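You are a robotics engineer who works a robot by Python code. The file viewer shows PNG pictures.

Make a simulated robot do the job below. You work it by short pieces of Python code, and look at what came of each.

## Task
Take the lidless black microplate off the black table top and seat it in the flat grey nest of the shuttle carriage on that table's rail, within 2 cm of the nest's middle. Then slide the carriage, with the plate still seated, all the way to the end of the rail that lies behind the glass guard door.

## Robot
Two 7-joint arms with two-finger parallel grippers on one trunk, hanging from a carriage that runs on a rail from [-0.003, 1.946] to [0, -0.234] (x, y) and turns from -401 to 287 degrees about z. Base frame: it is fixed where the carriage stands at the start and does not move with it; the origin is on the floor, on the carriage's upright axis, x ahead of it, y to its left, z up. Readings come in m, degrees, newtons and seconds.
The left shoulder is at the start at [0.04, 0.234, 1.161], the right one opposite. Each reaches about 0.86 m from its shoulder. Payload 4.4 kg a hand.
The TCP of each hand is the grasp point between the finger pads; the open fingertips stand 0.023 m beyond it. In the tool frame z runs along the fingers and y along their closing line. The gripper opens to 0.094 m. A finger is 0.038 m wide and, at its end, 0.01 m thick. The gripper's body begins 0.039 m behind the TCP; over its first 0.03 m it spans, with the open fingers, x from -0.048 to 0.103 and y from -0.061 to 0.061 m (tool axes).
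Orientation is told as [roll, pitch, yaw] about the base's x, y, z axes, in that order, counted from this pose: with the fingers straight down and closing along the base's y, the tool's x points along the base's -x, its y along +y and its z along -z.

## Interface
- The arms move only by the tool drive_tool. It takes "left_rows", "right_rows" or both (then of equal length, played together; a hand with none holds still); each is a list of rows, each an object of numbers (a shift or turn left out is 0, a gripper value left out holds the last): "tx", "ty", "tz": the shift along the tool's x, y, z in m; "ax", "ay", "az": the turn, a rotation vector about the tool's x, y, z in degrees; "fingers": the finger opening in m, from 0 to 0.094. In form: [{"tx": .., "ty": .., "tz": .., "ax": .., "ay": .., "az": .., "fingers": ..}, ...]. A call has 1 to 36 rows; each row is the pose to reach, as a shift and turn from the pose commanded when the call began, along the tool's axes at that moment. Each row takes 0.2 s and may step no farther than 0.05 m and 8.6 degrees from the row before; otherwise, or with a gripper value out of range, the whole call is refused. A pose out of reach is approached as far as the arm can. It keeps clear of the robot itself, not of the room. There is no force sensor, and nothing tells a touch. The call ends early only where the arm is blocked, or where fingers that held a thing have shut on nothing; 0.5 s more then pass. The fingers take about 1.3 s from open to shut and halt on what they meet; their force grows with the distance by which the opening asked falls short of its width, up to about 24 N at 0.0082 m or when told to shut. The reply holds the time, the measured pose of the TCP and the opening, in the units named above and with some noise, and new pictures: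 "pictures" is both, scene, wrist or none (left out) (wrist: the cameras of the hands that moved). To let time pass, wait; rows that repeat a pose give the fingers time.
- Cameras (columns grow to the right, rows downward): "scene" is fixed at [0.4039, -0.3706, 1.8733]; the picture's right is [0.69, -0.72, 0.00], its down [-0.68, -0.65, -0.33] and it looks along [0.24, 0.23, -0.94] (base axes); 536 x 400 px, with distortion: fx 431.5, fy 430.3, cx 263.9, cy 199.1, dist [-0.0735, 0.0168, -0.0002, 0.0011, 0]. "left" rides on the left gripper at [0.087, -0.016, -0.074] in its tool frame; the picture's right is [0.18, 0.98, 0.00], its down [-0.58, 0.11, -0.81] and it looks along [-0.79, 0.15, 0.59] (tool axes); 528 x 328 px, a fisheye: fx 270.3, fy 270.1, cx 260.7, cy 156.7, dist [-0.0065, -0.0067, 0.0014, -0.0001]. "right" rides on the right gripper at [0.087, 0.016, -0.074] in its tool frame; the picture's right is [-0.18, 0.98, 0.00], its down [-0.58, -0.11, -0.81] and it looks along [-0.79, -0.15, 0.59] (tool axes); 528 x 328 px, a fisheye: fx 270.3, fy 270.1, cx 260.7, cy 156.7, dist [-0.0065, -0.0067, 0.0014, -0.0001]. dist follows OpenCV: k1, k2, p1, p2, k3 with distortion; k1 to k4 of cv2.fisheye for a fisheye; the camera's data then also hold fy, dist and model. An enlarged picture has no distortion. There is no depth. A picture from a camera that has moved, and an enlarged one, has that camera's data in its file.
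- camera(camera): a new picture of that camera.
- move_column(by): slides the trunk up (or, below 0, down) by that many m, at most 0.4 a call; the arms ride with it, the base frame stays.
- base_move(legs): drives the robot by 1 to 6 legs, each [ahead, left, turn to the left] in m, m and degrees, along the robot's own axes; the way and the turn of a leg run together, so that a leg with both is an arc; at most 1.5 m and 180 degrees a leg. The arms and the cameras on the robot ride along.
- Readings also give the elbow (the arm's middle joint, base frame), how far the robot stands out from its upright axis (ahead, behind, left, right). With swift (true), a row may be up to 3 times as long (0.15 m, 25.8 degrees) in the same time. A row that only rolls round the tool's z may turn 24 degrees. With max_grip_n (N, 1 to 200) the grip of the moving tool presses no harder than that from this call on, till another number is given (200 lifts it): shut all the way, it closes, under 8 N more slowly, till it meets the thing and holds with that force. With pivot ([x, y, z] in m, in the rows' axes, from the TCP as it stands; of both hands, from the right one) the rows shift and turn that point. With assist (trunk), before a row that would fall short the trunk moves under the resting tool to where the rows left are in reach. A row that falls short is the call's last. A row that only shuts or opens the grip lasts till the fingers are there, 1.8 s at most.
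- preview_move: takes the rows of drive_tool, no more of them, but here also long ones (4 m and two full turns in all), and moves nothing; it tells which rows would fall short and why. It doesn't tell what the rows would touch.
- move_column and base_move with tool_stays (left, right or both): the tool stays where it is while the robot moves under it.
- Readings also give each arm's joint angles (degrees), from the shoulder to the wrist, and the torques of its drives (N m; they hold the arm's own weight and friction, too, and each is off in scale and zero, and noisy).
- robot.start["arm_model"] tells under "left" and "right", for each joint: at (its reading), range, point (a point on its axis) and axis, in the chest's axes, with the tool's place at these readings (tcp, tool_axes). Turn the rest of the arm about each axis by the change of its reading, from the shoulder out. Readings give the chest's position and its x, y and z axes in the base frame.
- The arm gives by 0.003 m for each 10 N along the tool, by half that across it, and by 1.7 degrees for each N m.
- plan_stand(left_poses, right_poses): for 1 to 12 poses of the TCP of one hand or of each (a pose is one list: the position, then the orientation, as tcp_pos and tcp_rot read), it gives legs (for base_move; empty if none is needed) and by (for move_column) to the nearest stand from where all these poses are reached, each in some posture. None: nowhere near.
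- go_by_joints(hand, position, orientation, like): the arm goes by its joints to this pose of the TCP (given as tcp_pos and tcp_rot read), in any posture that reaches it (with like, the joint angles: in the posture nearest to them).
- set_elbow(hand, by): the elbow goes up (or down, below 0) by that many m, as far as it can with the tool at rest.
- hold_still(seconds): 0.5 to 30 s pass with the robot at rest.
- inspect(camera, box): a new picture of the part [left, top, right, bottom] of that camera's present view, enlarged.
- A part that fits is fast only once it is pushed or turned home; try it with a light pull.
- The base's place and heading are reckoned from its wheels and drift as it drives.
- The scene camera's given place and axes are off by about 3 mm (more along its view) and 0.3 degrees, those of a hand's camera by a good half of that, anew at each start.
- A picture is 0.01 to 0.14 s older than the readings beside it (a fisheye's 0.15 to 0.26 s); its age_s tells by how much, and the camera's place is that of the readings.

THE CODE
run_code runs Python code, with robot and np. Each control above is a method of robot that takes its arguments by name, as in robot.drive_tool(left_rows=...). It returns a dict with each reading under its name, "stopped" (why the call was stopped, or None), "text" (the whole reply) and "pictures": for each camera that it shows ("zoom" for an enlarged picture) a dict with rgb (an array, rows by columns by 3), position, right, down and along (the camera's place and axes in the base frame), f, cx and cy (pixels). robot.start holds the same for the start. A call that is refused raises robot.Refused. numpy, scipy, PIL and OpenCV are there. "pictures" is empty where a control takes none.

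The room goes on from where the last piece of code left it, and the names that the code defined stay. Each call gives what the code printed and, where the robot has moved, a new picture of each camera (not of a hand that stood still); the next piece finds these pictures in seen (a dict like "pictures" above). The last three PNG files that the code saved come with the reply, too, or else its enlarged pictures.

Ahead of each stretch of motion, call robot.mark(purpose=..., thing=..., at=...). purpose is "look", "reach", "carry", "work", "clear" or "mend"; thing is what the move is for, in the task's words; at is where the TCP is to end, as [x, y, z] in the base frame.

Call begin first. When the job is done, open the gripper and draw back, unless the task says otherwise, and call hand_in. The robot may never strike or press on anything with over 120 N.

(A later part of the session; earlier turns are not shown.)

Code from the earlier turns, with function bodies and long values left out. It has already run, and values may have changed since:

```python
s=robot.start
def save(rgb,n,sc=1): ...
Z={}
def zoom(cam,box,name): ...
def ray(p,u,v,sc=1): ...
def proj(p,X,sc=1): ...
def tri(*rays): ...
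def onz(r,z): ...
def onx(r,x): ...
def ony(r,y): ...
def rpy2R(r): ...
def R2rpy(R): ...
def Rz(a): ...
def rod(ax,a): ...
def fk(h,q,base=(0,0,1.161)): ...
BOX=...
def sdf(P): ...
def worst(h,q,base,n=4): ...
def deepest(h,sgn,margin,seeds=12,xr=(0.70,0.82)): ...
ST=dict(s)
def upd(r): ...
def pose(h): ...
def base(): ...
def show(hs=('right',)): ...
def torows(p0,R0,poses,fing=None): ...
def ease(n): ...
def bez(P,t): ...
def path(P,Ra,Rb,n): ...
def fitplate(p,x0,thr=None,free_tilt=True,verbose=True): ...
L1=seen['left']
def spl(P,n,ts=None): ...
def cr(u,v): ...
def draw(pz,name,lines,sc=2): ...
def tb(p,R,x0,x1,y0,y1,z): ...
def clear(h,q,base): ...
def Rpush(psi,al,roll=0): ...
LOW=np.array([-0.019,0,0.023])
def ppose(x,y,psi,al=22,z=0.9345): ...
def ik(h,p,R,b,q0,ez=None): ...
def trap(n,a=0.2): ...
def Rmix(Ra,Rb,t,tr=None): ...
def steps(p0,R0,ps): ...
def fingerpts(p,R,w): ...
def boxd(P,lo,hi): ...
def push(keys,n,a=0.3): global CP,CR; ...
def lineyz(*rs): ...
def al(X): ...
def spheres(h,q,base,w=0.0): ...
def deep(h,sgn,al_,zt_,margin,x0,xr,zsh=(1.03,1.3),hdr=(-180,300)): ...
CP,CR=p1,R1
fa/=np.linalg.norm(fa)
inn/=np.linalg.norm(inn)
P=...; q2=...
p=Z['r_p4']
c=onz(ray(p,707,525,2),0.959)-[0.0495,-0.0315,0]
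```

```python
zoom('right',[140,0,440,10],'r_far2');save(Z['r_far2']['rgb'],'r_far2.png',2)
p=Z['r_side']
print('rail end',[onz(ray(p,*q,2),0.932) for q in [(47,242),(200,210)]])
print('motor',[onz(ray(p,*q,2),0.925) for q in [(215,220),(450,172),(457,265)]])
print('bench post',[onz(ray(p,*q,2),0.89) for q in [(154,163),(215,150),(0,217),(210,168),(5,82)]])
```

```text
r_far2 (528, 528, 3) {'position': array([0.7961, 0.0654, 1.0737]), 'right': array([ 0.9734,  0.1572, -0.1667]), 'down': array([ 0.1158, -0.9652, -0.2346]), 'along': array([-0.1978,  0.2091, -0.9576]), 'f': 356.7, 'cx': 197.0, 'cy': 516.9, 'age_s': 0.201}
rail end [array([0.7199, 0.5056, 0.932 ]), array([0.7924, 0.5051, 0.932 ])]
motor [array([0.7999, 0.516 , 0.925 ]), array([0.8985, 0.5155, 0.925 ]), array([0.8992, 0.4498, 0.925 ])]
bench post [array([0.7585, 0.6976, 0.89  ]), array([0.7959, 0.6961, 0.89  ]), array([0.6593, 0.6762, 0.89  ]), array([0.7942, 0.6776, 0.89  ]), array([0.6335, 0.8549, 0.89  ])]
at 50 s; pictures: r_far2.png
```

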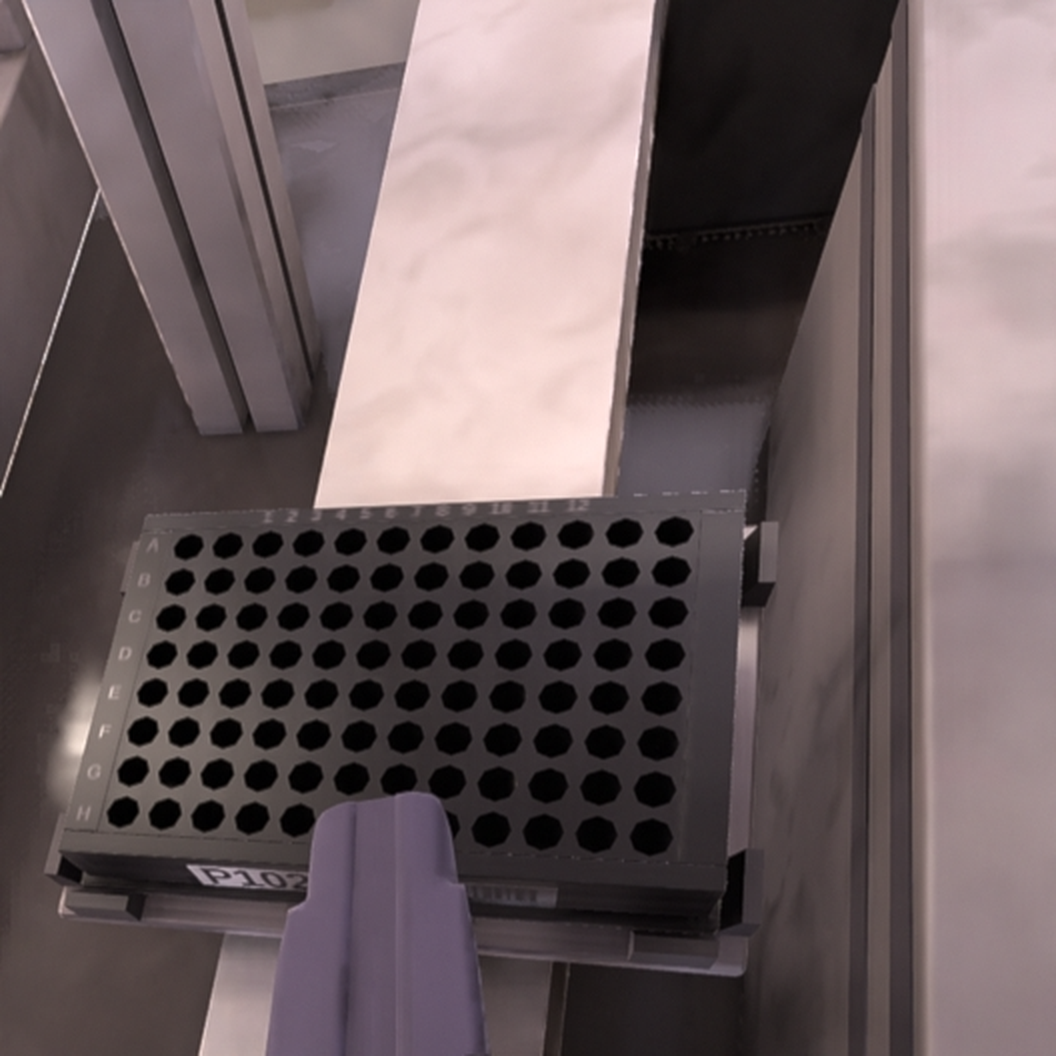

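```python
K=np.array([(0.775,-0.205,64,0.99),(0.785,-0.13,77,0.985),(0.785,-0.06,85,0.975),(0.782,0.04,90,0.958),(0.777,0.07,96,0.95),(0.773,0.09,100,0.943),(0.769,0.11,103.5,0.9365)])
ys=0.11+(-0.205-0.11)*trap(14,0.3)
ps=[ppose(np.interp(y,K[:,1],K[:,0]),y,np.interp(y,K[:,1],K[:,2]),22,np.interp(y,K[:,1],K[:,3])) for y in ys]
q2=np.array(ST['right_joint angles']);mn=9
for p,R in ps:
    q2,e=ik('right',p,R,base(),q2,1.06);w=worst('right',q2,base(),1);print(q2.round(0),fk('right',q2,base())[2][3].round(3),w);mn=min(mn,w[0][1])
print(steps(CP,CR,ps))
if mn>0.005:
    robot.mark(purpose='clear',thing='shuttle carriage',at=[float(v) for v in ps[-1][0].round(3)])
    r=upd(robot.drive_tool(right_rows=torows(CP,CR,ps)));CP,CR=ps[-1];show()
```

```text
[ 56.  92. -62.  73. -23.  47. -75.] [ 0.607 -0.312  1.052] [(('box', 'rail'), 0.01)]
[ 55.  94. -62.  75. -22.  44. -75.] [ 0.605 -0.325  1.06 ] [(('box', 'rail'), 0.014)]
[ 71.  97. -77.  79. -25.  41. -71.] [ 0.599 -0.347  1.061] [(('box', 'rail'), 0.02)]
[ 80. 102. -83.  84. -30.  37. -65.] [ 0.589 -0.376  1.06 ] [(('body', 'beam'), 0.025)]
[ 83. 106. -86.  87. -33.  36. -61.] [ 0.578 -0.405  1.06 ] [(('body', 'beam'), 0.029)]
[ 85. 111. -86.  89. -34.  37. -60.] [ 0.565 -0.43   1.06 ] [(('body', 'beam'), 0.034)]
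[ 86. 115. -86.  91. -35.  39. -60.] [ 0.551 -0.452  1.06 ] [(('body', 'beam'), 0.041)]
[ 86. 119. -86.  93. -36.  38. -58.] [ 0.535 -0.475  1.06 ] [(('body', 'leg1'), 0.049)]
[ 87. 123. -86.  96. -38.  38. -55.] [ 0.516 -0.498  1.06 ] [(('body', 'leg1'), 0.05)]
[ 87. 128. -86.  98. -41.  36. -52.] [ 0.495 -0.519  1.06 ] [(('body', 'leg1'), 0.052)]
[ 88. 132. -86. 101. -45.  34. -47.] [ 0.475 -0.537  1.06 ] [(('body', 'leg1'), 0.06)]
[ 88. 135. -85. 103. -48.  32. -43.] [ 0.46  -0.549  1.06 ] [(('box', 'rail'), 0.061)]
[ 88. 137. -85. 104. -50.  32. -41.] [ 0.451 -0.555  1.06 ] [(('box', 'rail'), 0.062)]
[ 88. 137. -85. 105. -51.  31. -40.] [ 0.448 -0.557  1.06 ] [(('elbow', 'dev'), 0.06)]
(np.float64(0.032761922139251075), np.float64(5.351941747572829))
t 53.4 stopped None base [0.0008, -0.2301, 76.4] [0.0003, -0.2291, 1.0552] [-0.229 76.585  1.055]
right [0.7685, -0.2168, 1.0179] [0.4, 68.0, -115.7] w 0.0 el [0.4471, -0.5527, 1.0925] 
 q [81.6, 137.8, -86.3, 105.0, -39.9, 26.8, -49.3] tq [-6.1, 3.23, 9.45, -0.74, 0.37, -0.54, -0.05]
  [(('box', 'rail'), 0.063), (('elbow', 'dev'), 0.066), (('upper', 'dev'), 0.075), (('body', 'rail'), 0.076)]
at 53 s; pictures: scene, right
```

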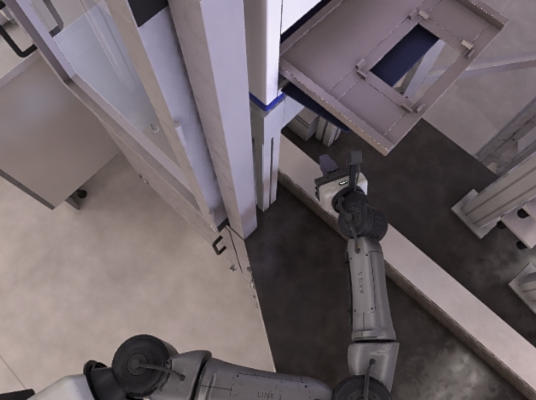

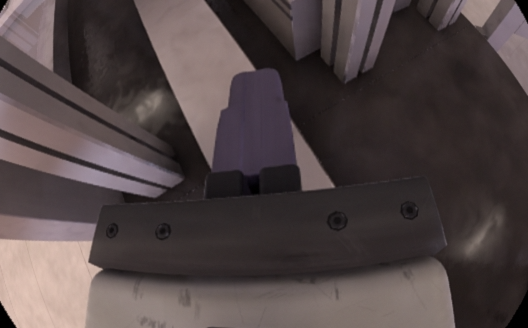

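```python
robot.mark(purpose='clear',thing='shuttle carriage',at=[0.375,-0.28,1.06])
hd=np.radians(76.5);dy=0.33
r=upd(robot.base_move(legs=[[float(dy*np.sin(hd)),float(dy*np.cos(hd)),0],[0,0,-51.5]],tool_stays='right'));show(('right','left'))
```

```text
t 67.8 stopped None base [-0.001, 0.0986, 24.8] [-0.0001, 0.0988, 1.0544] [ 0.099 24.874  1.054]
right [0.7681, -0.2182, 1.0179] [-0.2, 67.9, -116.2] w 0.0 el [0.3777, -0.3834, 1.0817] 
 q [114.0, 78.4, -117.2, 65.3, -20.3, 55.9, -75.7] tq [10.86, -9.04, 8.8, -0.58, 0.72, -0.41, 0.05]
  [(('box', 'rail'), 0.064), (('body', 'rail'), 0.076), (('body', 'leg1'), 0.08), (('flange', 'rail'), 0.089)]
left [0.4082, 0.2849, 1.0738] [0.0, 0.0, 24.8] w 0.0943 el [0.2518, 0.5322, 1.0903] 
 q [94.0, 12.8, -64.8, 98.5, 98.4, -115.1, 88.4] tq [20.61, -2.47, 8.61, -1.48, 0.14, 0.03, 0.13]
  [(('wrist', 'door'), 0.05), (('box', 'door'), 0.052), (('body', 'door'), 0.064), (('flange', 'door'), 0.066)]
at 68 s; pictures: scene, left
```

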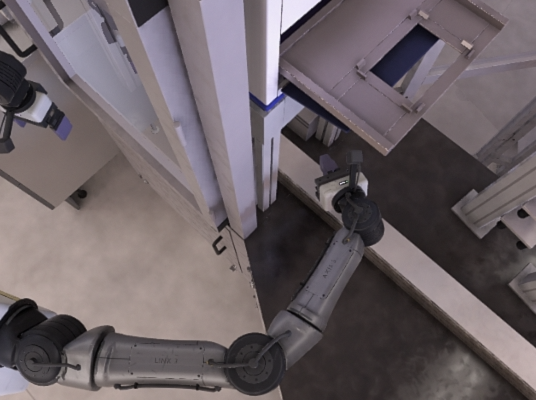

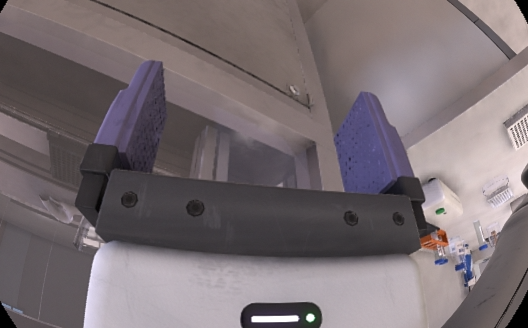

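```python
L3=seen['left']
zoom('left',[405,160,505,290],'l3_a');zoom('left',[180,100,340,200],'l3_b');zoom('left',[30,115,110,195],'l3_c')
for n in ['l3_a','l3_b','l3_c']: save(Z[n]['rgb'],n+'.png',2)
```

```text
l3_a (528, 528, 3) {'position': array([0.3351, 0.2349, 1.1497]), 'right': array([-0.579 ,  0.8153,  0.0002]), 'down': array([0.4821, 0.3423, 0.8065]), 'along': array([ 0.6576,  0.4671, -0.5912]), 'f': 576.8, 'cx': -342.4, 'cy': 22.3, 'age_s': 0.171}
l3_b (528, 528, 3) {'position': array([0.3351, 0.2349, 1.1497]), 'right': array([-0.579 ,  0.8153,  0.0002]), 'down': array([0.4821, 0.3423, 0.8065]), 'along': array([ 0.6576,  0.4671, -0.5912]), 'f': 851.7, 'cx': 266.3, 'cy': 286.4, 'age_s': 0.171}
l3_c (528, 528, 3) {'position': array([0.3351, 0.2349, 1.1497]), 'right': array([-0.579 ,  0.8153,  0.0002]), 'down': array([0.4821, 0.3423, 0.8065]), 'along': array([ 0.6576,  0.4671, -0.5912]), 'f': 957.0, 'cx': 1126.7, 'cy': 272.2, 'age_s': 0.171}
at 68 s; pictures: l3_a.png, l3_b.png, l3_c.png
```

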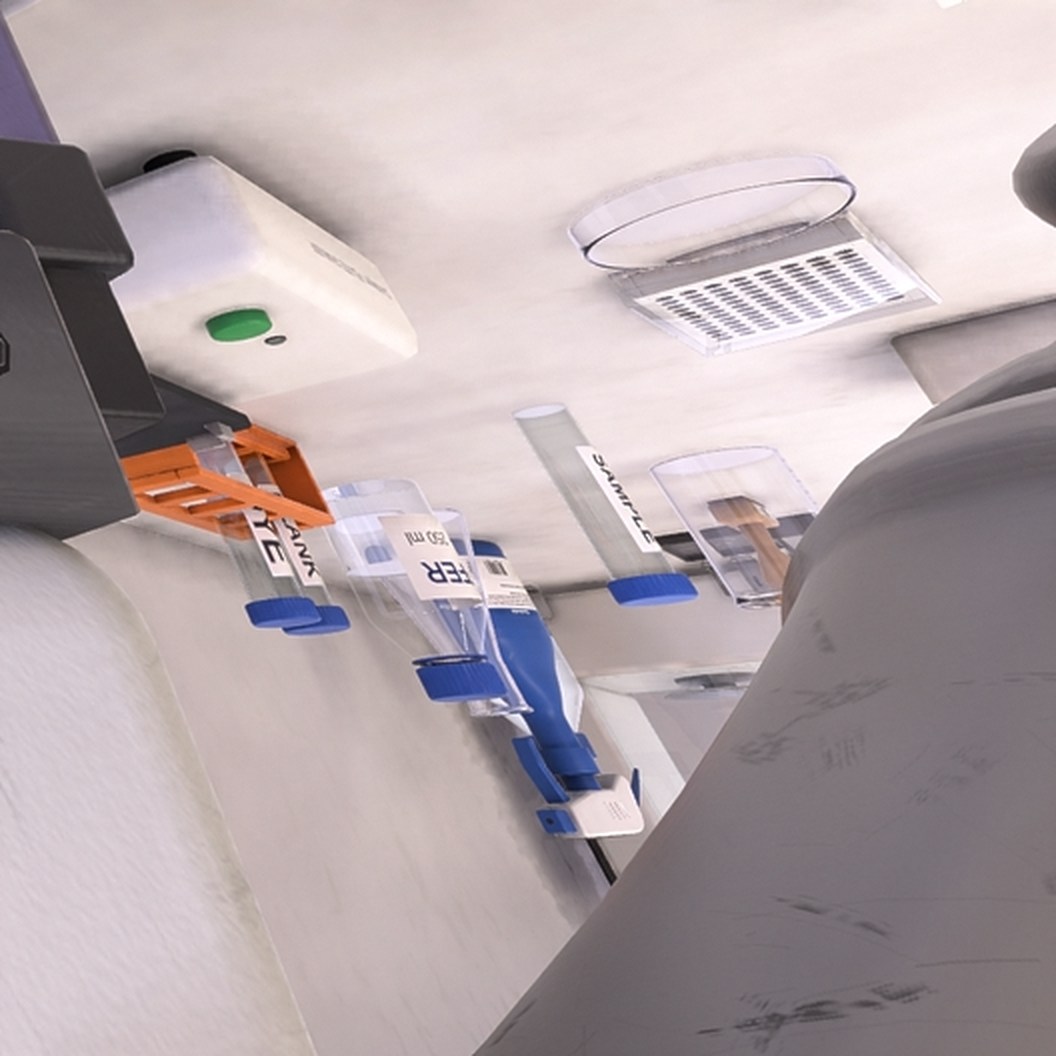

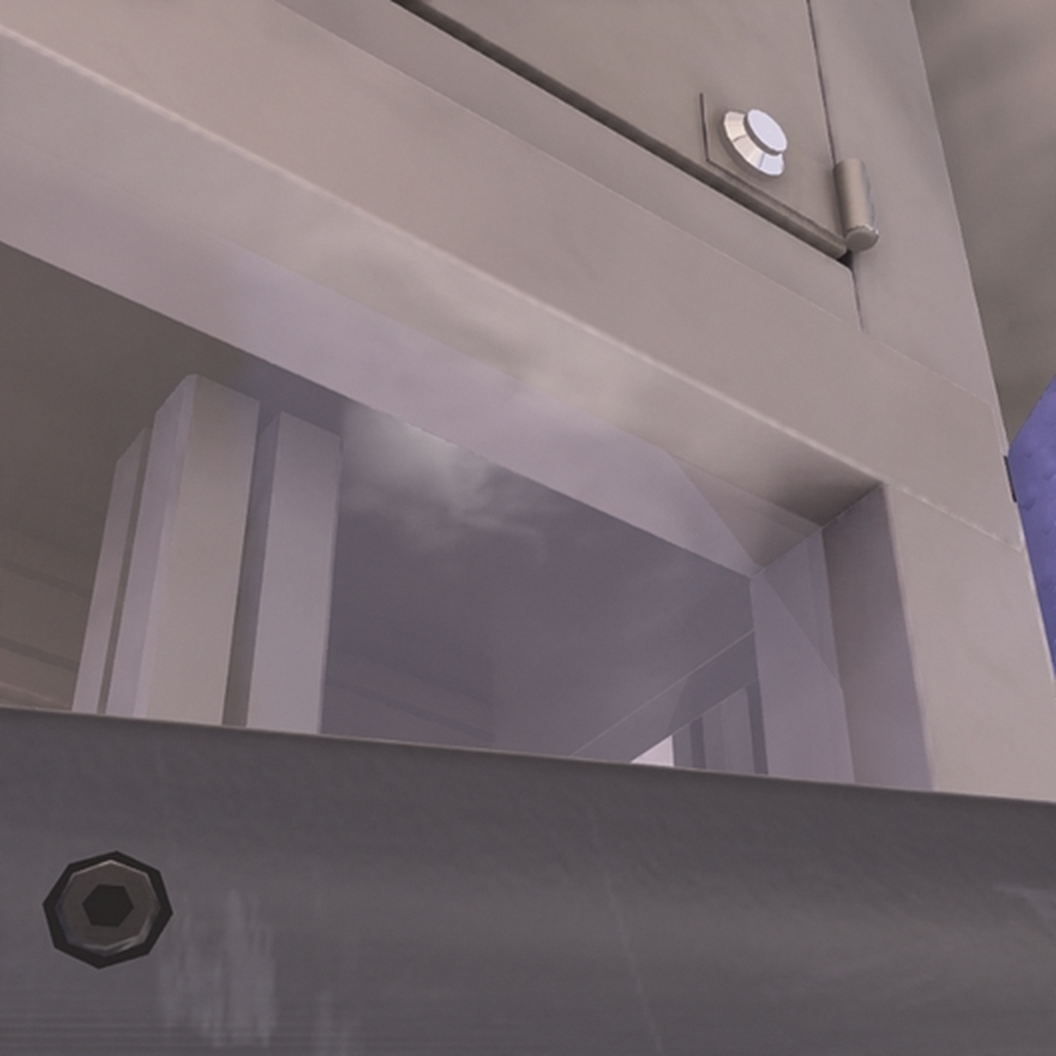

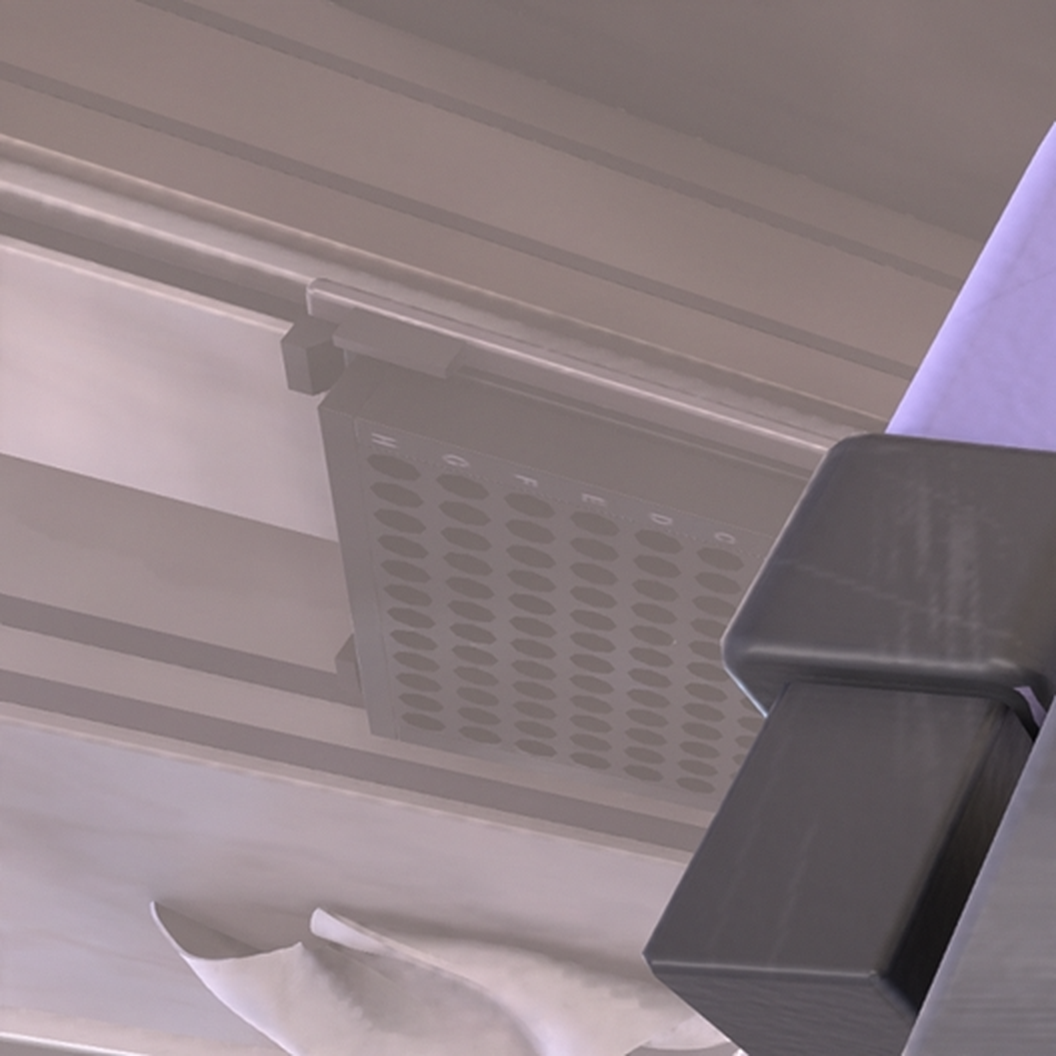

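```python
p=Z['l3_a'];zb=0.89
def foot_top(p,f,t,zb=0.89):
    a=onz(ray(p,*f,2),zb);o,d=ray(p,*t,2);k=np.linalg.norm(a[:2]-o[:2])/np.linalg.norm(d[:2]);return a.round(3),(o+d*k).round(3)
print('device',foot_top(p,(205,148),(262,272)),tri(ray(p,212,157,2),ray(Z['l1_cart'],388,947,2)),tri(ray(p,417,350,2),ray(Z['l1_cart'],441,1016,2)))
print('platform',onz(ray(p,250,423,2),0.965),onz(ray(p,155,375,2),0.965))
print('rack',foot_top(p,(297,440),(345,628)),'sample',foot_top(p,(540,408),(655,600)),'flask',foot_top(p,(375,485),(462,697)),'spray',foot_top(p,(475,543),(600,835)),'beaker',foot_top(p,(715,452),(790,605)))
print('plate H1',onz(ray(Z['l3_c'],393,467,2),0.958),'leg3',[onz(ray(Z['l3_b'],*q,2),0.865) for q in [(117,462),(193,374),(341,437)]])
BOX['inst']=([0.44,0.78,0.89],[0.68,1.02,0.975]);BOX['tubes']=([0.3,1.1,0.89],[0.76,1.8,1.15]);BOX['leg4']=([0.92,0.1,0.95],[1.1,0.39,1.1]);BOX['motor']=([0.8,0.43,0.86],[0.9,0.52,0.93]);BOX['shelf']=([0.5,0.63,1.345],[0.82,2.5,1.6])
BOX['hout']=([0.47,0.47,1.03],[0.52,0.505,1.2]);BOX['hin']=([0.555,0.47,1.03],[0.605,0.505,1.2])
BL=np.array([b[0] for b in BOX.values()]);BH=np.array([b[1] for b in BOX.values()]);BN=list(BOX)
def wpose(w,psi,al_):
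    R=Rpush(psi,al_);return np.array(w)+R[:,2]*0.162,R
for b in [(0.64,-85,1.055),(0.60,-78,1.055),(0.55,-70,1.055)]:
  print(b);q2=np.array([94,130,-80,120,98,-100,88.])
  for w,psi,al_ in [((0.62,0.71,1.16),-90,90),((0.68,0.68,1.155),-90,85),((0.705,0.62,1.13),-85,62),((0.73,0.55,1.09),-84,38),((0.75,0.47,1.055),-86,22),((0.762,0.40,1.04),-89,16),((0.768,0.355,1.025),-92,15)]:
    pp,R=wpose(w,psi,al_);q2,e=ik('left',pp,R,b,q2,(w[2]+b[2])/2);P=fk('left',q2,b)[2];print(w,(pp+R@LOW).round(3),q2.round(0),round(e,4),'el',P[3].round(3),worst('left',q2,b,3))
```

```text
device (array([0.462, 0.798, 0.89 ]), array([0.465, 0.798, 0.947])) (array([0.4503, 0.7632, 0.9115]), array([0.0034, 0.0034])) (array([0.4636, 0.9748, 0.9404]), array([0.0002, 0.0002]))
platform [0.531  0.9354 0.965 ] [0.5269 0.8284 0.965 ]
rack (array([0.607, 1.289, 0.89 ]), array([0.63 , 1.283, 1.009])) sample (array([0.485, 1.344, 0.89 ]), array([0.488, 1.343, 1.007])) flask (array([0.619, 1.468, 0.89 ]), array([0.632, 1.465, 1.037])) spray (array([0.639, 1.768, 0.89 ]), array([0.661, 1.764, 1.113])) beaker (array([0.441, 1.571, 0.89 ]), array([0.456, 1.57 , 0.991]))
plate H1 [0.7039 0.1306 0.958 ] leg3 [array([0.6744, 0.3435, 0.865 ]), array([0.6328, 0.3446, 0.865 ]), array([0.6322, 0.3859, 0.865 ])]
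(0.64, -85, 1.055)
(0.62, 0.71, 1.16) [0.62  0.729 0.975] [  98.  147.  -70.  119.   96. -115.  147.] 0.0057 el [0.439 0.936 1.023] [(('elbow', 'inst'), -0.023), (('upper', 'inst'), 0.015), (('fore2', 'inst'), 0.031)]
(0.68, 0.68, 1.155) [0.68  0.683 0.969] [ 82. 143. -74. 109. 103. -94. 143.] 0.0 el [0.461 0.918 1.105] [(('wrist', 'bpost'), 0.024), (('body', 'bpost'), 0.035), (('flange', 'bpost'), 0.039)]
(0.705, 0.62, 1.13) [0.711 0.55  0.958] [ 83. 134. -77. 106. 110. -71. 152.] 0.0 el [0.508 0.878 1.092] [(('wrist', 'bpost'), -0.001), (('body', 'bpost'), 0.015), (('flange', 'bpost'), 0.017)]
(0.73, 0.55, 1.09) [0.744 0.417 0.961] [ 86. 123. -83. 100. 117. -45. 149.] 0.0 el [0.552 0.824 1.072] [(('elbow', 'inst'), 0.024), (('fore', 'bpost'), 0.032), (('wrist', 'bpost'), 0.032)]
(0.75, 0.47, 1.055) [0.761 0.306 0.968] [ 90. 111. -90.  91. 130. -30. 136.] 0.0 el [0.588 0.754 1.055] [(('elbow', 'inst'), 0.012), (('body', 'leg3'), 0.029), (('upper', 'inst'), 0.034)]
(0.762, 0.4, 1.04) [0.765 0.227 0.971] [ 96. 100. -97.  82. 143. -26. 122.] 0.0 el [0.607 0.688 1.047] [(('wrist', 'leg3'), 0.029), (('box', 'rail'), 0.034), (('body', 'leg3'), 0.037)]
(0.768, 0.355, 1.025) [0.762 0.181 0.959] [ 119.   93. -121.   75.  152.  -27.  113.] 0.0 el [0.612 0.642 1.043] [(('box', 'rail'), 0.021), (('fore2', 'post2'), 0.029), (('elbow', 'post2'), 0.033)]
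(0.6, -78, 1.055)
(0.62, 0.71, 1.16) [0.62  0.729 0.975] [ 83. 147. -72. 119. 102. -99. 142.] 0.0 el [0.4   0.945 1.102] [(('cam', 'post2'), 0.047), (('elbow', 'inst'), 0.06), (('cam', 'panel'), 0.075)]
(0.68, 0.68, 1.155) [0.68  0.683 0.969] [ 81. 137. -73. 109. 103. -94. 142.] 0.0 el [0.455 0.912 1.105] [(('wrist', 'bpost'), 0.025), (('body', 'bpost'), 0.035), (('flange', 'bpost'), 0.039)]
(0.705, 0.62, 1.13) [0.711 0.55  0.958] [ 82. 128. -76. 106. 111. -71. 150.] 0.0 el [0.502 0.874 1.092] [(('wrist', 'bpost'), -0.001), (('body', 'bpost'), 0.015), (('flange', 'bpost'), 0.017)]
(0.73, 0.55, 1.09) [0.744 0.417 0.961] [ 85. 117. -82. 100. 118. -46. 148.] 0.0 el [0.548 0.821 1.072] [(('elbow', 'inst'), 0.024), (('wrist', 'bpost'), 0.032), (('fore', 'bpost'), 0.033)]
(0.75, 0.47, 1.055) [0.761 0.306 0.968] [ 90. 105. -90.  92. 131. -30. 135.] 0.0 el [0.585 0.752 1.055] [(('elbow', 'inst'), 0.013), (('body', 'leg3'), 0.029), (('upper', 'inst'), 0.034)]
(0.762, 0.4, 1.04) [0.765 0.227 0.971] [ 101.   95. -102.   83.  144.  -26.  122.] 0.0 el [0.605 0.687 1.048] [(('wrist', 'leg3'), 0.029), (('box', 'rail'), 0.034), (('body', 'leg3'), 0.037)]
(0.768, 0.355, 1.025) [0.762 0.181 0.959] [ 67.  87. -71.  77. 154. -27. 112.] 0.0 el [0.612 0.642 1.047] [(('box', 'rail'), 0.021), (('fore2', 'post2'), 0.029), (('elbow', 'post2'), 0.032)]
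(0.55, -70, 1.055)
(0.62, 0.71, 1.16) [0.62  0.729 0.975] [ 81. 141. -71. 118. 102. -98. 139.] 0.0 el [0.386 0.932 1.107] [(('cam', 'post2'), 0.047), (('elbow', 'inst'), 0.07), (('cam', 'panel'), 0.075)]
(0.68, 0.68, 1.155) [0.68  0.683 0.969] [ 80. 131. -72. 108. 103. -94. 139.] 0.0 el [0.444 0.9   1.105] [(('wrist', 'bpost'), 0.025), (('body', 'bpost'), 0.035), (('flange', 'bpost'), 0.039)]
(0.705, 0.62, 1.13) [0.711 0.55  0.958] [ 80. 122. -74. 105. 112. -72. 148.] 0.0 el [0.491 0.864 1.092] [(('wrist', 'bpost'), -0.0), (('body', 'bpost'), 0.015), (('flange', 'bpost'), 0.017)]
(0.73, 0.55, 1.09) [0.744 0.417 0.961] [ 83. 111. -80. 100. 120. -47. 145.] 0.0 el [0.537 0.814 1.072] [(('elbow', 'inst'), 0.024), (('wrist', 'bpost'), 0.032), (('fore', 'bpost'), 0.035)]
(0.75, 0.47, 1.055) [0.761 0.306 0.968] [ 90.  99. -90.  93. 134. -31. 132.] 0.0 el [0.576 0.747 1.055] [(('elbow', 'inst'), 0.016), (('body', 'leg3'), 0.029), (('upper', 'inst'), 0.037)]
(0.762, 0.4, 1.04) [0.765 0.227 0.971] [ 77.  89. -79.  84. 147. -27. 119.] 0.0 el [0.599 0.683 1.052] [(('wrist', 'leg3'), 0.029), (('box', 'rail'), 0.034), (('body', 'leg3'), 0.037)]
(0.768, 0.355, 1.025) [0.762 0.181 0.959] [ 75.  82. -78.  78. 151. -29. 113.] 0.0 el [0.607 0.639 1.04 ] [(('box', 'rail'), 0.021), (('fore2', 'post2'), 0.024), (('elbow', 'post2'), 0.03)]
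at 68 s; pictures: none, as the robot has not moved
```

```python
pr,Rr=pose('right');pl,Rl=pose('left')
pre,Rre=ppose(0.39,-0.29,52,22,1.02)
n=15
psr=path([pr,[0.68,-0.29,1.03],[0.55,-0.30,1.04],pre],Rr,Rre,n)
ple=np.array([0.37,0.235,1.04]);Rle=rpy2R([0,0,5])
psl=path([pl,ple],Rl,Rle,n)
qr=np.array(ST['right_joint angles']);ql=np.array(ST['left_joint angles']);mn=9
for (p,R),(p2,R2) in zip(psr,psl):
    qr,e=ik('right',p,R,base(),qr,1.07);ql,e2=ik('left',p2,R2,base(),ql,1.09);w=worst('right',qr,base(),1);w2=worst('left',ql,base(),1);mn=min(mn,w[0][1],w2[0][1])
    print(qr.round(0),fk('right',qr,base())[2][3].round(3),w,ql.round(0),w2)
print('ride',[(worst('right',qr,(y,25,1.085),1),worst('left',ql,(y,25,1.085),1)) for y in np.arange(0.1,0.6,0.07)])
rr=torows(pr,Rr,psr,[0]*4+list(np.linspace(0.01,0.094,9))+[0.094]*2);lr=torows(pl,Rl,psl,list(np.linspace(0.085,0,11))+[0]*4)
t=robot.preview_move(right_rows=rr,left_rows=lr)['text'];print(t,steps(pr,Rr,psr))
if mn>0.03 and t.startswith('every row'):
    r=upd(robot.drive_tool(right_rows=rr,left_rows=lr));show(('right','left'));print(ST['stands out'])
```

```text
[ 104.   80. -104.   66.  -26.   57.  -73.] [ 0.374 -0.386  1.071] [(('box', 'rail'), 0.065)] [  94.   13.  -65.   99.   98. -115.   88.] [(('wrist', 'door'), 0.05)]
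[ 106.   82. -105.   68.  -26.   56.  -72.] [ 0.364 -0.394  1.07 ] [(('box', 'rail'), 0.066)] [  94.   13.  -65.   99.   98. -115.   88.] [(('wrist', 'door'), 0.052)]
[ 113.   85. -112.   72.  -27.   56.  -71.] [ 0.348 -0.406  1.069] [(('box', 'rail'), 0.068)] [  94.   12.  -65.   99.   98. -115.   88.] [(('wrist', 'door'), 0.054)]
[ 138.   88. -135.   76.  -30.   55.  -68.] [ 0.327 -0.42   1.064] [(('box', 'rail'), 0.071)] [  93.   12.  -65.  100.   98. -115.   87.] [(('wrist', 'door'), 0.056)]
[ 78.  94. -73.  82. -31.  54. -66.] [ 0.298 -0.435  1.062] [(('box', 'rail'), 0.082)] [  93.   12.  -65.  101.   99. -114.   86.] [(('wrist', 'door'), 0.059)]
[ 78. 100. -74.  88. -30.  52. -66.] [ 0.264 -0.45   1.07 ] [(('elbow', 'dev'), 0.094)] [  94.   12.  -66.  102.   99. -113.   85.] [(('wrist', 'door'), 0.063)]
[ 82. 106. -79.  95. -31.  50. -64.] [ 0.225 -0.461  1.07 ] [(('fore2', 'dev'), 0.09)] [  94.   12.  -66.  103.   99. -113.   85.] [(('wrist', 'door'), 0.067)]
[ 85. 113. -80. 102. -31.  49. -63.] [ 0.182 -0.469  1.07 ] [(('fore2', 'dev'), 0.084)] [  94.   12.  -67.  104.  100. -112.   84.] [(('wrist', 'door'), 0.071)]
[ 86. 119. -81. 109. -32.  48. -61.] [ 0.137 -0.472  1.07 ] [(('fore2', 'dev'), 0.093)] [  94.   12.  -68.  105.  100. -111.   83.] [(('wrist', 'door'), 0.074)]
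[ 87. 126. -81. 115. -31.  48. -61.] [ 0.093 -0.47   1.07 ] [(('fore', 'dev'), 0.115)] [  94.   11.  -68.  105.  100. -111.   82.] [(('wrist', 'door'), 0.078)]
[ 87. 133. -81. 120. -31.  49. -61.] [ 0.051 -0.463  1.07 ] [(('fore', 'dev'), 0.13)] [  94.   11.  -68.  106.  100. -110.   81.] [(('wrist', 'door'), 0.081)]
[ 88. 138. -80. 124. -29.  50. -61.] [ 0.015 -0.453  1.07 ] [(('wrist', 'dev'), 0.138)] [  94.   11.  -69.  107.  100. -110.   80.] [(('wrist', 'door'), 0.084)]
[ 88. 143. -80. 127. -28.  51. -62.] [-0.013 -0.442  1.07 ] [(('wrist', 'dev'), 0.134)] [  94.   11.  -69.  107.  100. -109.   80.] [(('wrist', 'door'), 0.086)]
[ 88. 146. -80. 128. -28.  51. -62.] [-0.03  -0.434  1.07 ] [(('wrist', 'dev'), 0.134)] [  94.   11.  -69.  107.  100. -109.   80.] [(('wrist', 'door'), 0.087)]
[ 88. 147. -80. 129. -27.  52. -63.] [-0.036 -0.431  1.07 ] [(('wrist', 'dev'), 0.134)] [  94.   11.  -69.  107.  100. -109.   79.] [(('wrist', 'door'), 0.087)]
ride [([(('wrist', 'dev'), 0.14)], [(('wrist', 'door'), 0.088)]), ([(('cam', 'door'), 0.184)], [(('wrist', 'door'), 0.088)]), ([(('cam', 'door'), 0.14)], [(('box', 'hout'), 0.083)]), ([(('body', 'door'), 0.115)], [(('wrist', 'hout'), 0.051)]), ([(('body', 'door'), 0.113)], [(('wrist', 'hout'), 0.05)]), ([(('body', 'door'), 0.113)], [(('wrist', 'panel'), 0.07)]), ([(('body', 'door'), 0.113)], [(('box', 'panel'), 0.099)]), ([(('body', 'door'), 0.113)], [(('elbow', 'tubes'), 0.042)])]
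every row is in reach (np.float64(0.04257336371199067), np.float64(1.2528803948527714))
t 71.2 stopped None base [-0.001, 0.0986, 24.8] [-0.0002, 0.0988, 1.0545] [ 0.099 24.884  1.054]
right [0.381, -0.3013, 1.0466] [-0.1, 67.8, -128.1] w 0.0939 el [0.0189, -0.4285, 0.9254] 
 q [118.7, 142.6, -81.7, 128.7, -49.8, 69.9, -37.2] tq [-6.86, -8.27, 6.65, 0.07, 0.48, -0.84, 0.04]
  [(('wrist', 'dev'), 0.133), (('fore', 'dev'), 0.147), (('flange', 'dev'), 0.163), (('box', 'dev'), 0.185)]
left [0.3688, 0.2359, 1.0405] [0.1, 0.0, 5.2] w 0.0001 el [0.2432, 0.531, 1.1457] 
 q [102.8, 13.1, -79.2, 107.6, 106.2, -99.1, 77.2] tq [18.79, -2.1, 9.15, -2.94, 0.17, 0.02, 0.12]
  [(('wrist', 'door'), 0.088), (('box', 'door'), 0.096), (('flange', 'door'), 0.105), (('body', 'door'), 0.115)]
[0.476, 0.288, 0.351, 0.656]
at 71 s; pictures: scene, right, left
```

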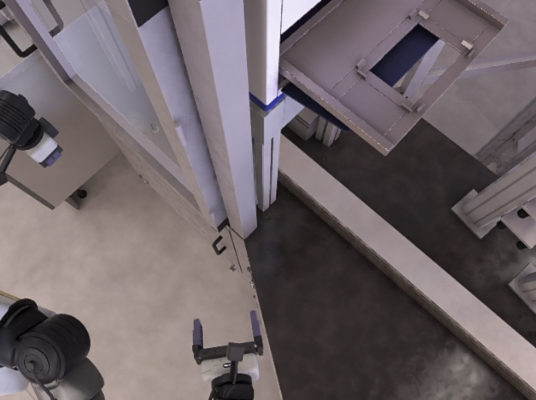

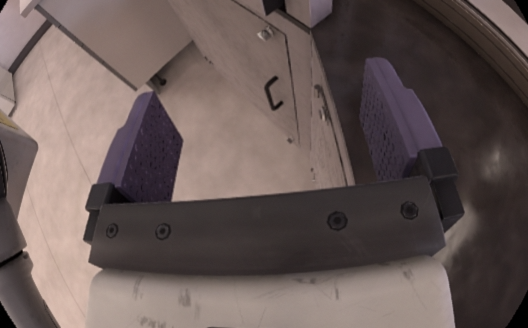

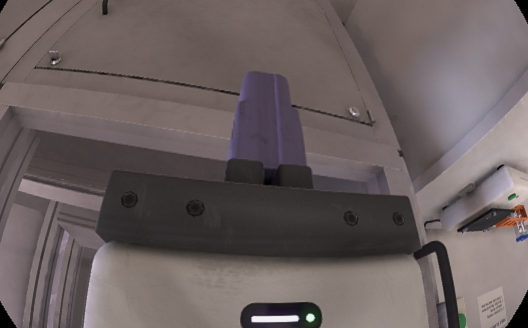

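```python
zoom('right',[0,80,90,280],'r5_chest');zoom('left',[415,150,528,328],'l5_a');zoom('scene',[0,270,130,400],'s5')
for n in ['r5_chest','l5_a','s5']: save(Z[n]['rgb'],n+'.png',2)
```

```text
r5_chest (528, 528, 3) {'position': array([ 0.3718, -0.3393,  1.1535]), 'right': array([ 0.7312, -0.6602, -0.172 ]), 'down': array([-0.6813, -0.6935, -0.2346]), 'along': array([ 0.0356,  0.2887, -0.9568]), 'f': 417.5, 'cx': 773.4, 'cy': 191.1, 'age_s': 0.23}
l5_a (528, 528, 3) {'position': array([0.2839, 0.2138, 1.1165]), 'right': array([-0.2725,  0.9622,  0.0008]), 'down': array([0.5695, 0.1606, 0.8061]), 'along': array([ 0.7755,  0.2202, -0.5917]), 'f': 241.8, 'cx': 9.2, 'cy': 9.2, 'age_s': 0.161}
s5 (396, 536, 3) {'position': array([ 0.4039, -0.3706,  1.8733]), 'right': array([ 0.6914, -0.7225,  0.    ]), 'down': array([-0.6817, -0.6524, -0.3313]), 'along': array([ 0.2393,  0.229 , -0.9435]), 'f': 1231.8, 'cx': 821.4, 'cy': -205.0, 'age_s': 0.065}
at 71 s; pictures: r5_chest.png, l5_a.png, s5.png
```

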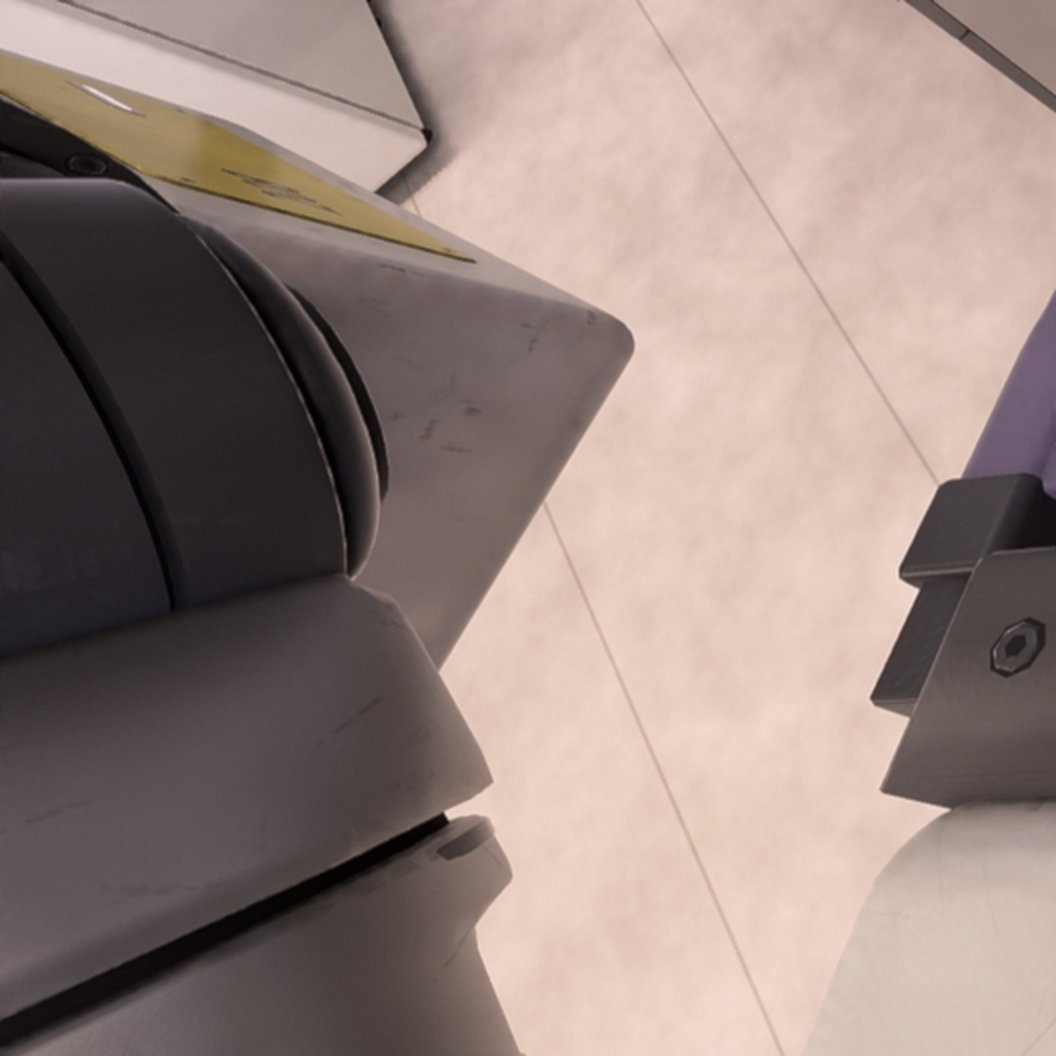

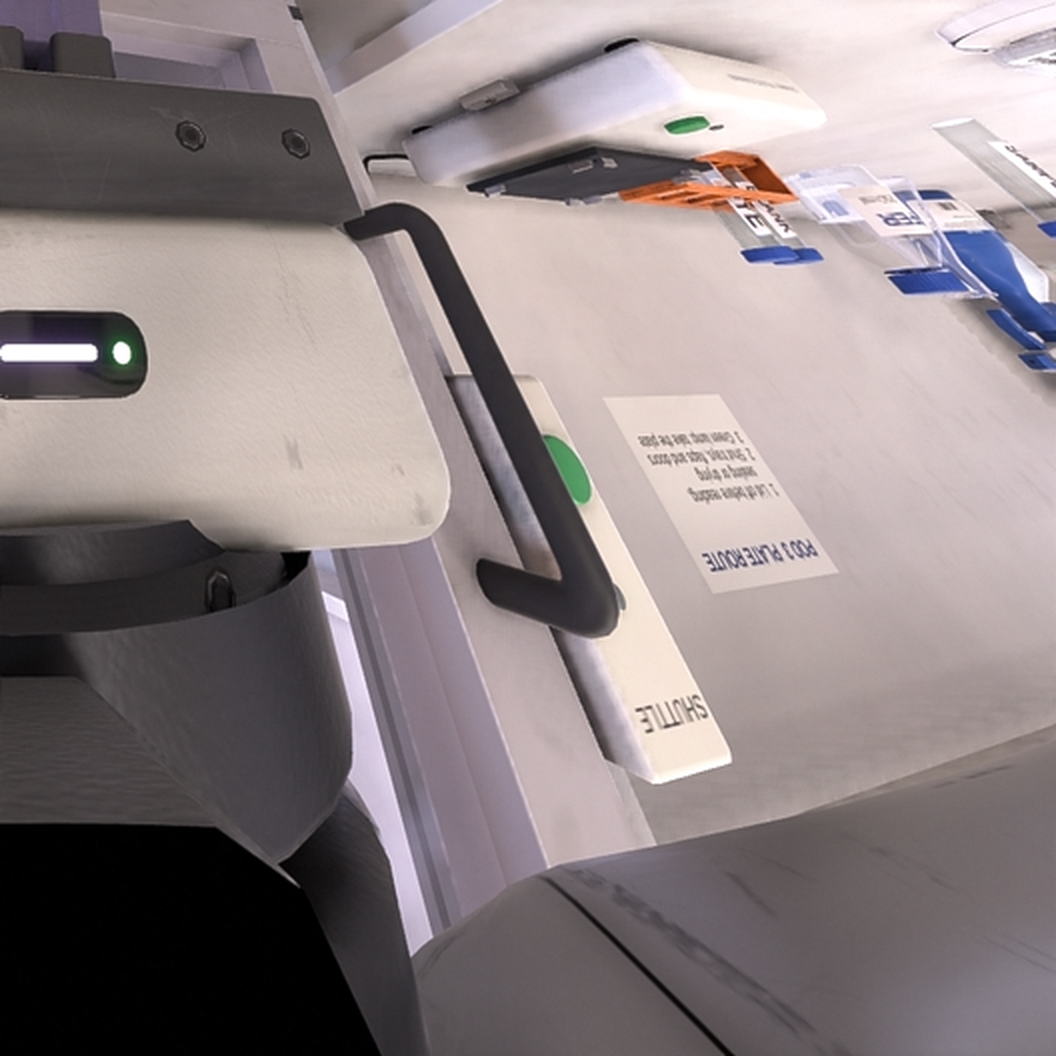

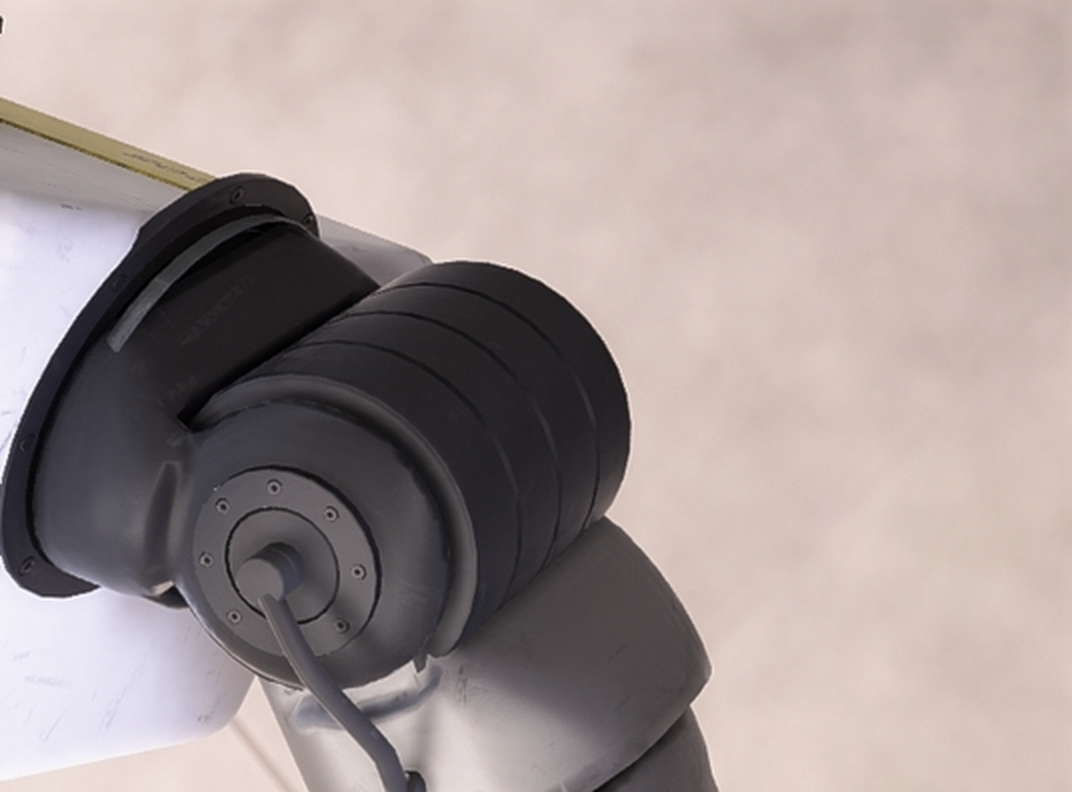

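```python
def tochest(r,pos,hd): return Rz(hd).T@(r[0]-np.array(pos)),Rz(hd).T@r[1]
print('chest corner',tri(tochest(ray(Z['r5_chest'],632,340,2),ST['chest position'],base()[1]),tochest(ray(Z['s_arm'],235,722,2),s['chest position'],0)))
p=Z['l5_a']
print('panel',tri(ray(p,540,379,2),ray(Z['l2_a'],529,364,2)),tri(ray(p,731,763,2),ray(Z['l2_a'],435,563,2)),tri(ray(p,657,784,2),ray(Z['l2_a'],360,583,2)))
print('shaker button',tri(ray(p,688,127,2),ray(Z['l3_a'],241,331,2)))
print('platform at y .83',[ony(ray(p,*q,2),0.82) for q in [(468,190),(595,146),(570,204)]])
print('post2 edge',[onx(ray(p,*q,2),0.55) for q in [(450,374),(330,97)]])
print('bench edge',[onz(ray(p,*q,2),0.89) for q in [(335,95),(500,0)]])
```

```text
chest corner (array([ 0.0818, -0.1391, -0.1512]), array([0.0021, 0.0021]))
panel (array([0.5109, 0.5581, 1.1199]), array([0.0011, 0.0011])) (array([0.5237, 0.5752, 1.2411]), array([0., 0.])) (array([0.5197, 0.5249, 1.2395]), array([0.0009, 0.0009]))
shaker button (array([0.4907, 0.8369, 0.9549]), array([0.0006, 0.0006]))
platform at y .83 [array([0.6588, 0.82  , 0.9582]), array([0.5423, 0.82  , 0.9534]), array([0.5843, 0.82  , 0.9924])]
post2 edge [array([0.55  , 0.5485, 1.1168]), array([0.55  , 0.5464, 0.9393])]
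bench edge [array([0.619 , 0.6403, 0.89  ]), array([0.4594, 0.64  , 0.89  ])]
at 71 s; pictures: none, as the robot has not moved
```

```python
BOX['panel']=([0.50,0.505,1.115],[0.555,0.578,1.245]);BOX['inst']=([0.45,0.78,0.89],[0.68,1.02,0.98])
BL=np.array([b[0] for b in BOX.values()]);BH=np.array([b[1] for b in BOX.values()]);BN=list(BOX)
robot.mark(purpose='reach',thing='shuttle carriage',at=[0.76,0.195,0.984])
r=upd(robot.move_column(by=0.035));print(r['stopped'])
hd=np.radians(24.9);dy=0.465
r=upd(robot.base_move(legs=[[float(dy*np.sin(hd)),float(dy*np.cos(hd)),0]]));show(('right','left'))
zoom('left',[0,40,230,260],'l6_a');zoom('left',[290,40,528,260],'l6_b')
for n in ['l6_a','l6_b']: save(Z[n]['rgb'],n+'.png',2)
```

```text
None
t 75.4 stopped None base [-0.0001, 0.566, 25.0] [-0.0007, 0.5633, 1.0891] [ 0.563 24.797  1.089]
right [0.3795, 0.1617, 1.0808] [-0.2, 67.8, -128.4] w 0.0939 el [0.019, 0.0333, 0.9586] 
 q [118.8, 142.5, -81.6, 128.6, -49.8, 70.0, -37.2] tq [-6.03, -8.05, 6.96, 0.22, 0.59, -0.87, 0.04]
  [(('body', 'door'), 0.115), (('cam', 'door'), 0.121), (('box', 'door'), 0.157), (('flange', 'door'), 0.159)]
left [0.3687, 0.7002, 1.0752] [0.2, 0.0, 5.2] w 0.0001 el [0.2413, 0.9921, 1.1778] 
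 q [103.0, 13.2, -79.4, 107.5, 106.4, -98.9, 77.1] tq [19.34, -1.94, 9.1, -2.58, 0.18, 0.1, 0.11]
  [(('elbow', 'tubes'), 0.066), (('upper', 'tubes'), 0.106), (('fore2', 'tubes'), 0.113), (('wrist', 'shelf'), 0.114)]
l6_a (528, 528, 3) {'position': array([0.2845, 0.6762, 1.1512]), 'right': array([-0.2727,  0.9621,  0.002 ]), 'down': array([0.5704, 0.1599, 0.8056]), 'along': array([ 0.7749,  0.2208, -0.5924]), 'f': 337.9, 'cx': 566.3, 'cy': 281.7, 'age_s': 0.161}
l6_b (528, 528, 3) {'position': array([0.2845, 0.6762, 1.1512]), 'right': array([-0.2727,  0.9621,  0.002 ]), 'down': array([0.5704, 0.1599, 0.8056]), 'along': array([ 0.7749,  0.2208, -0.5924]), 'f': 315.5, 'cx': -34.5, 'cy': 281.3, 'age_s': 0.161}
at 75 s; pictures: scene, right, left, l6_a.png, l6_b.png
```

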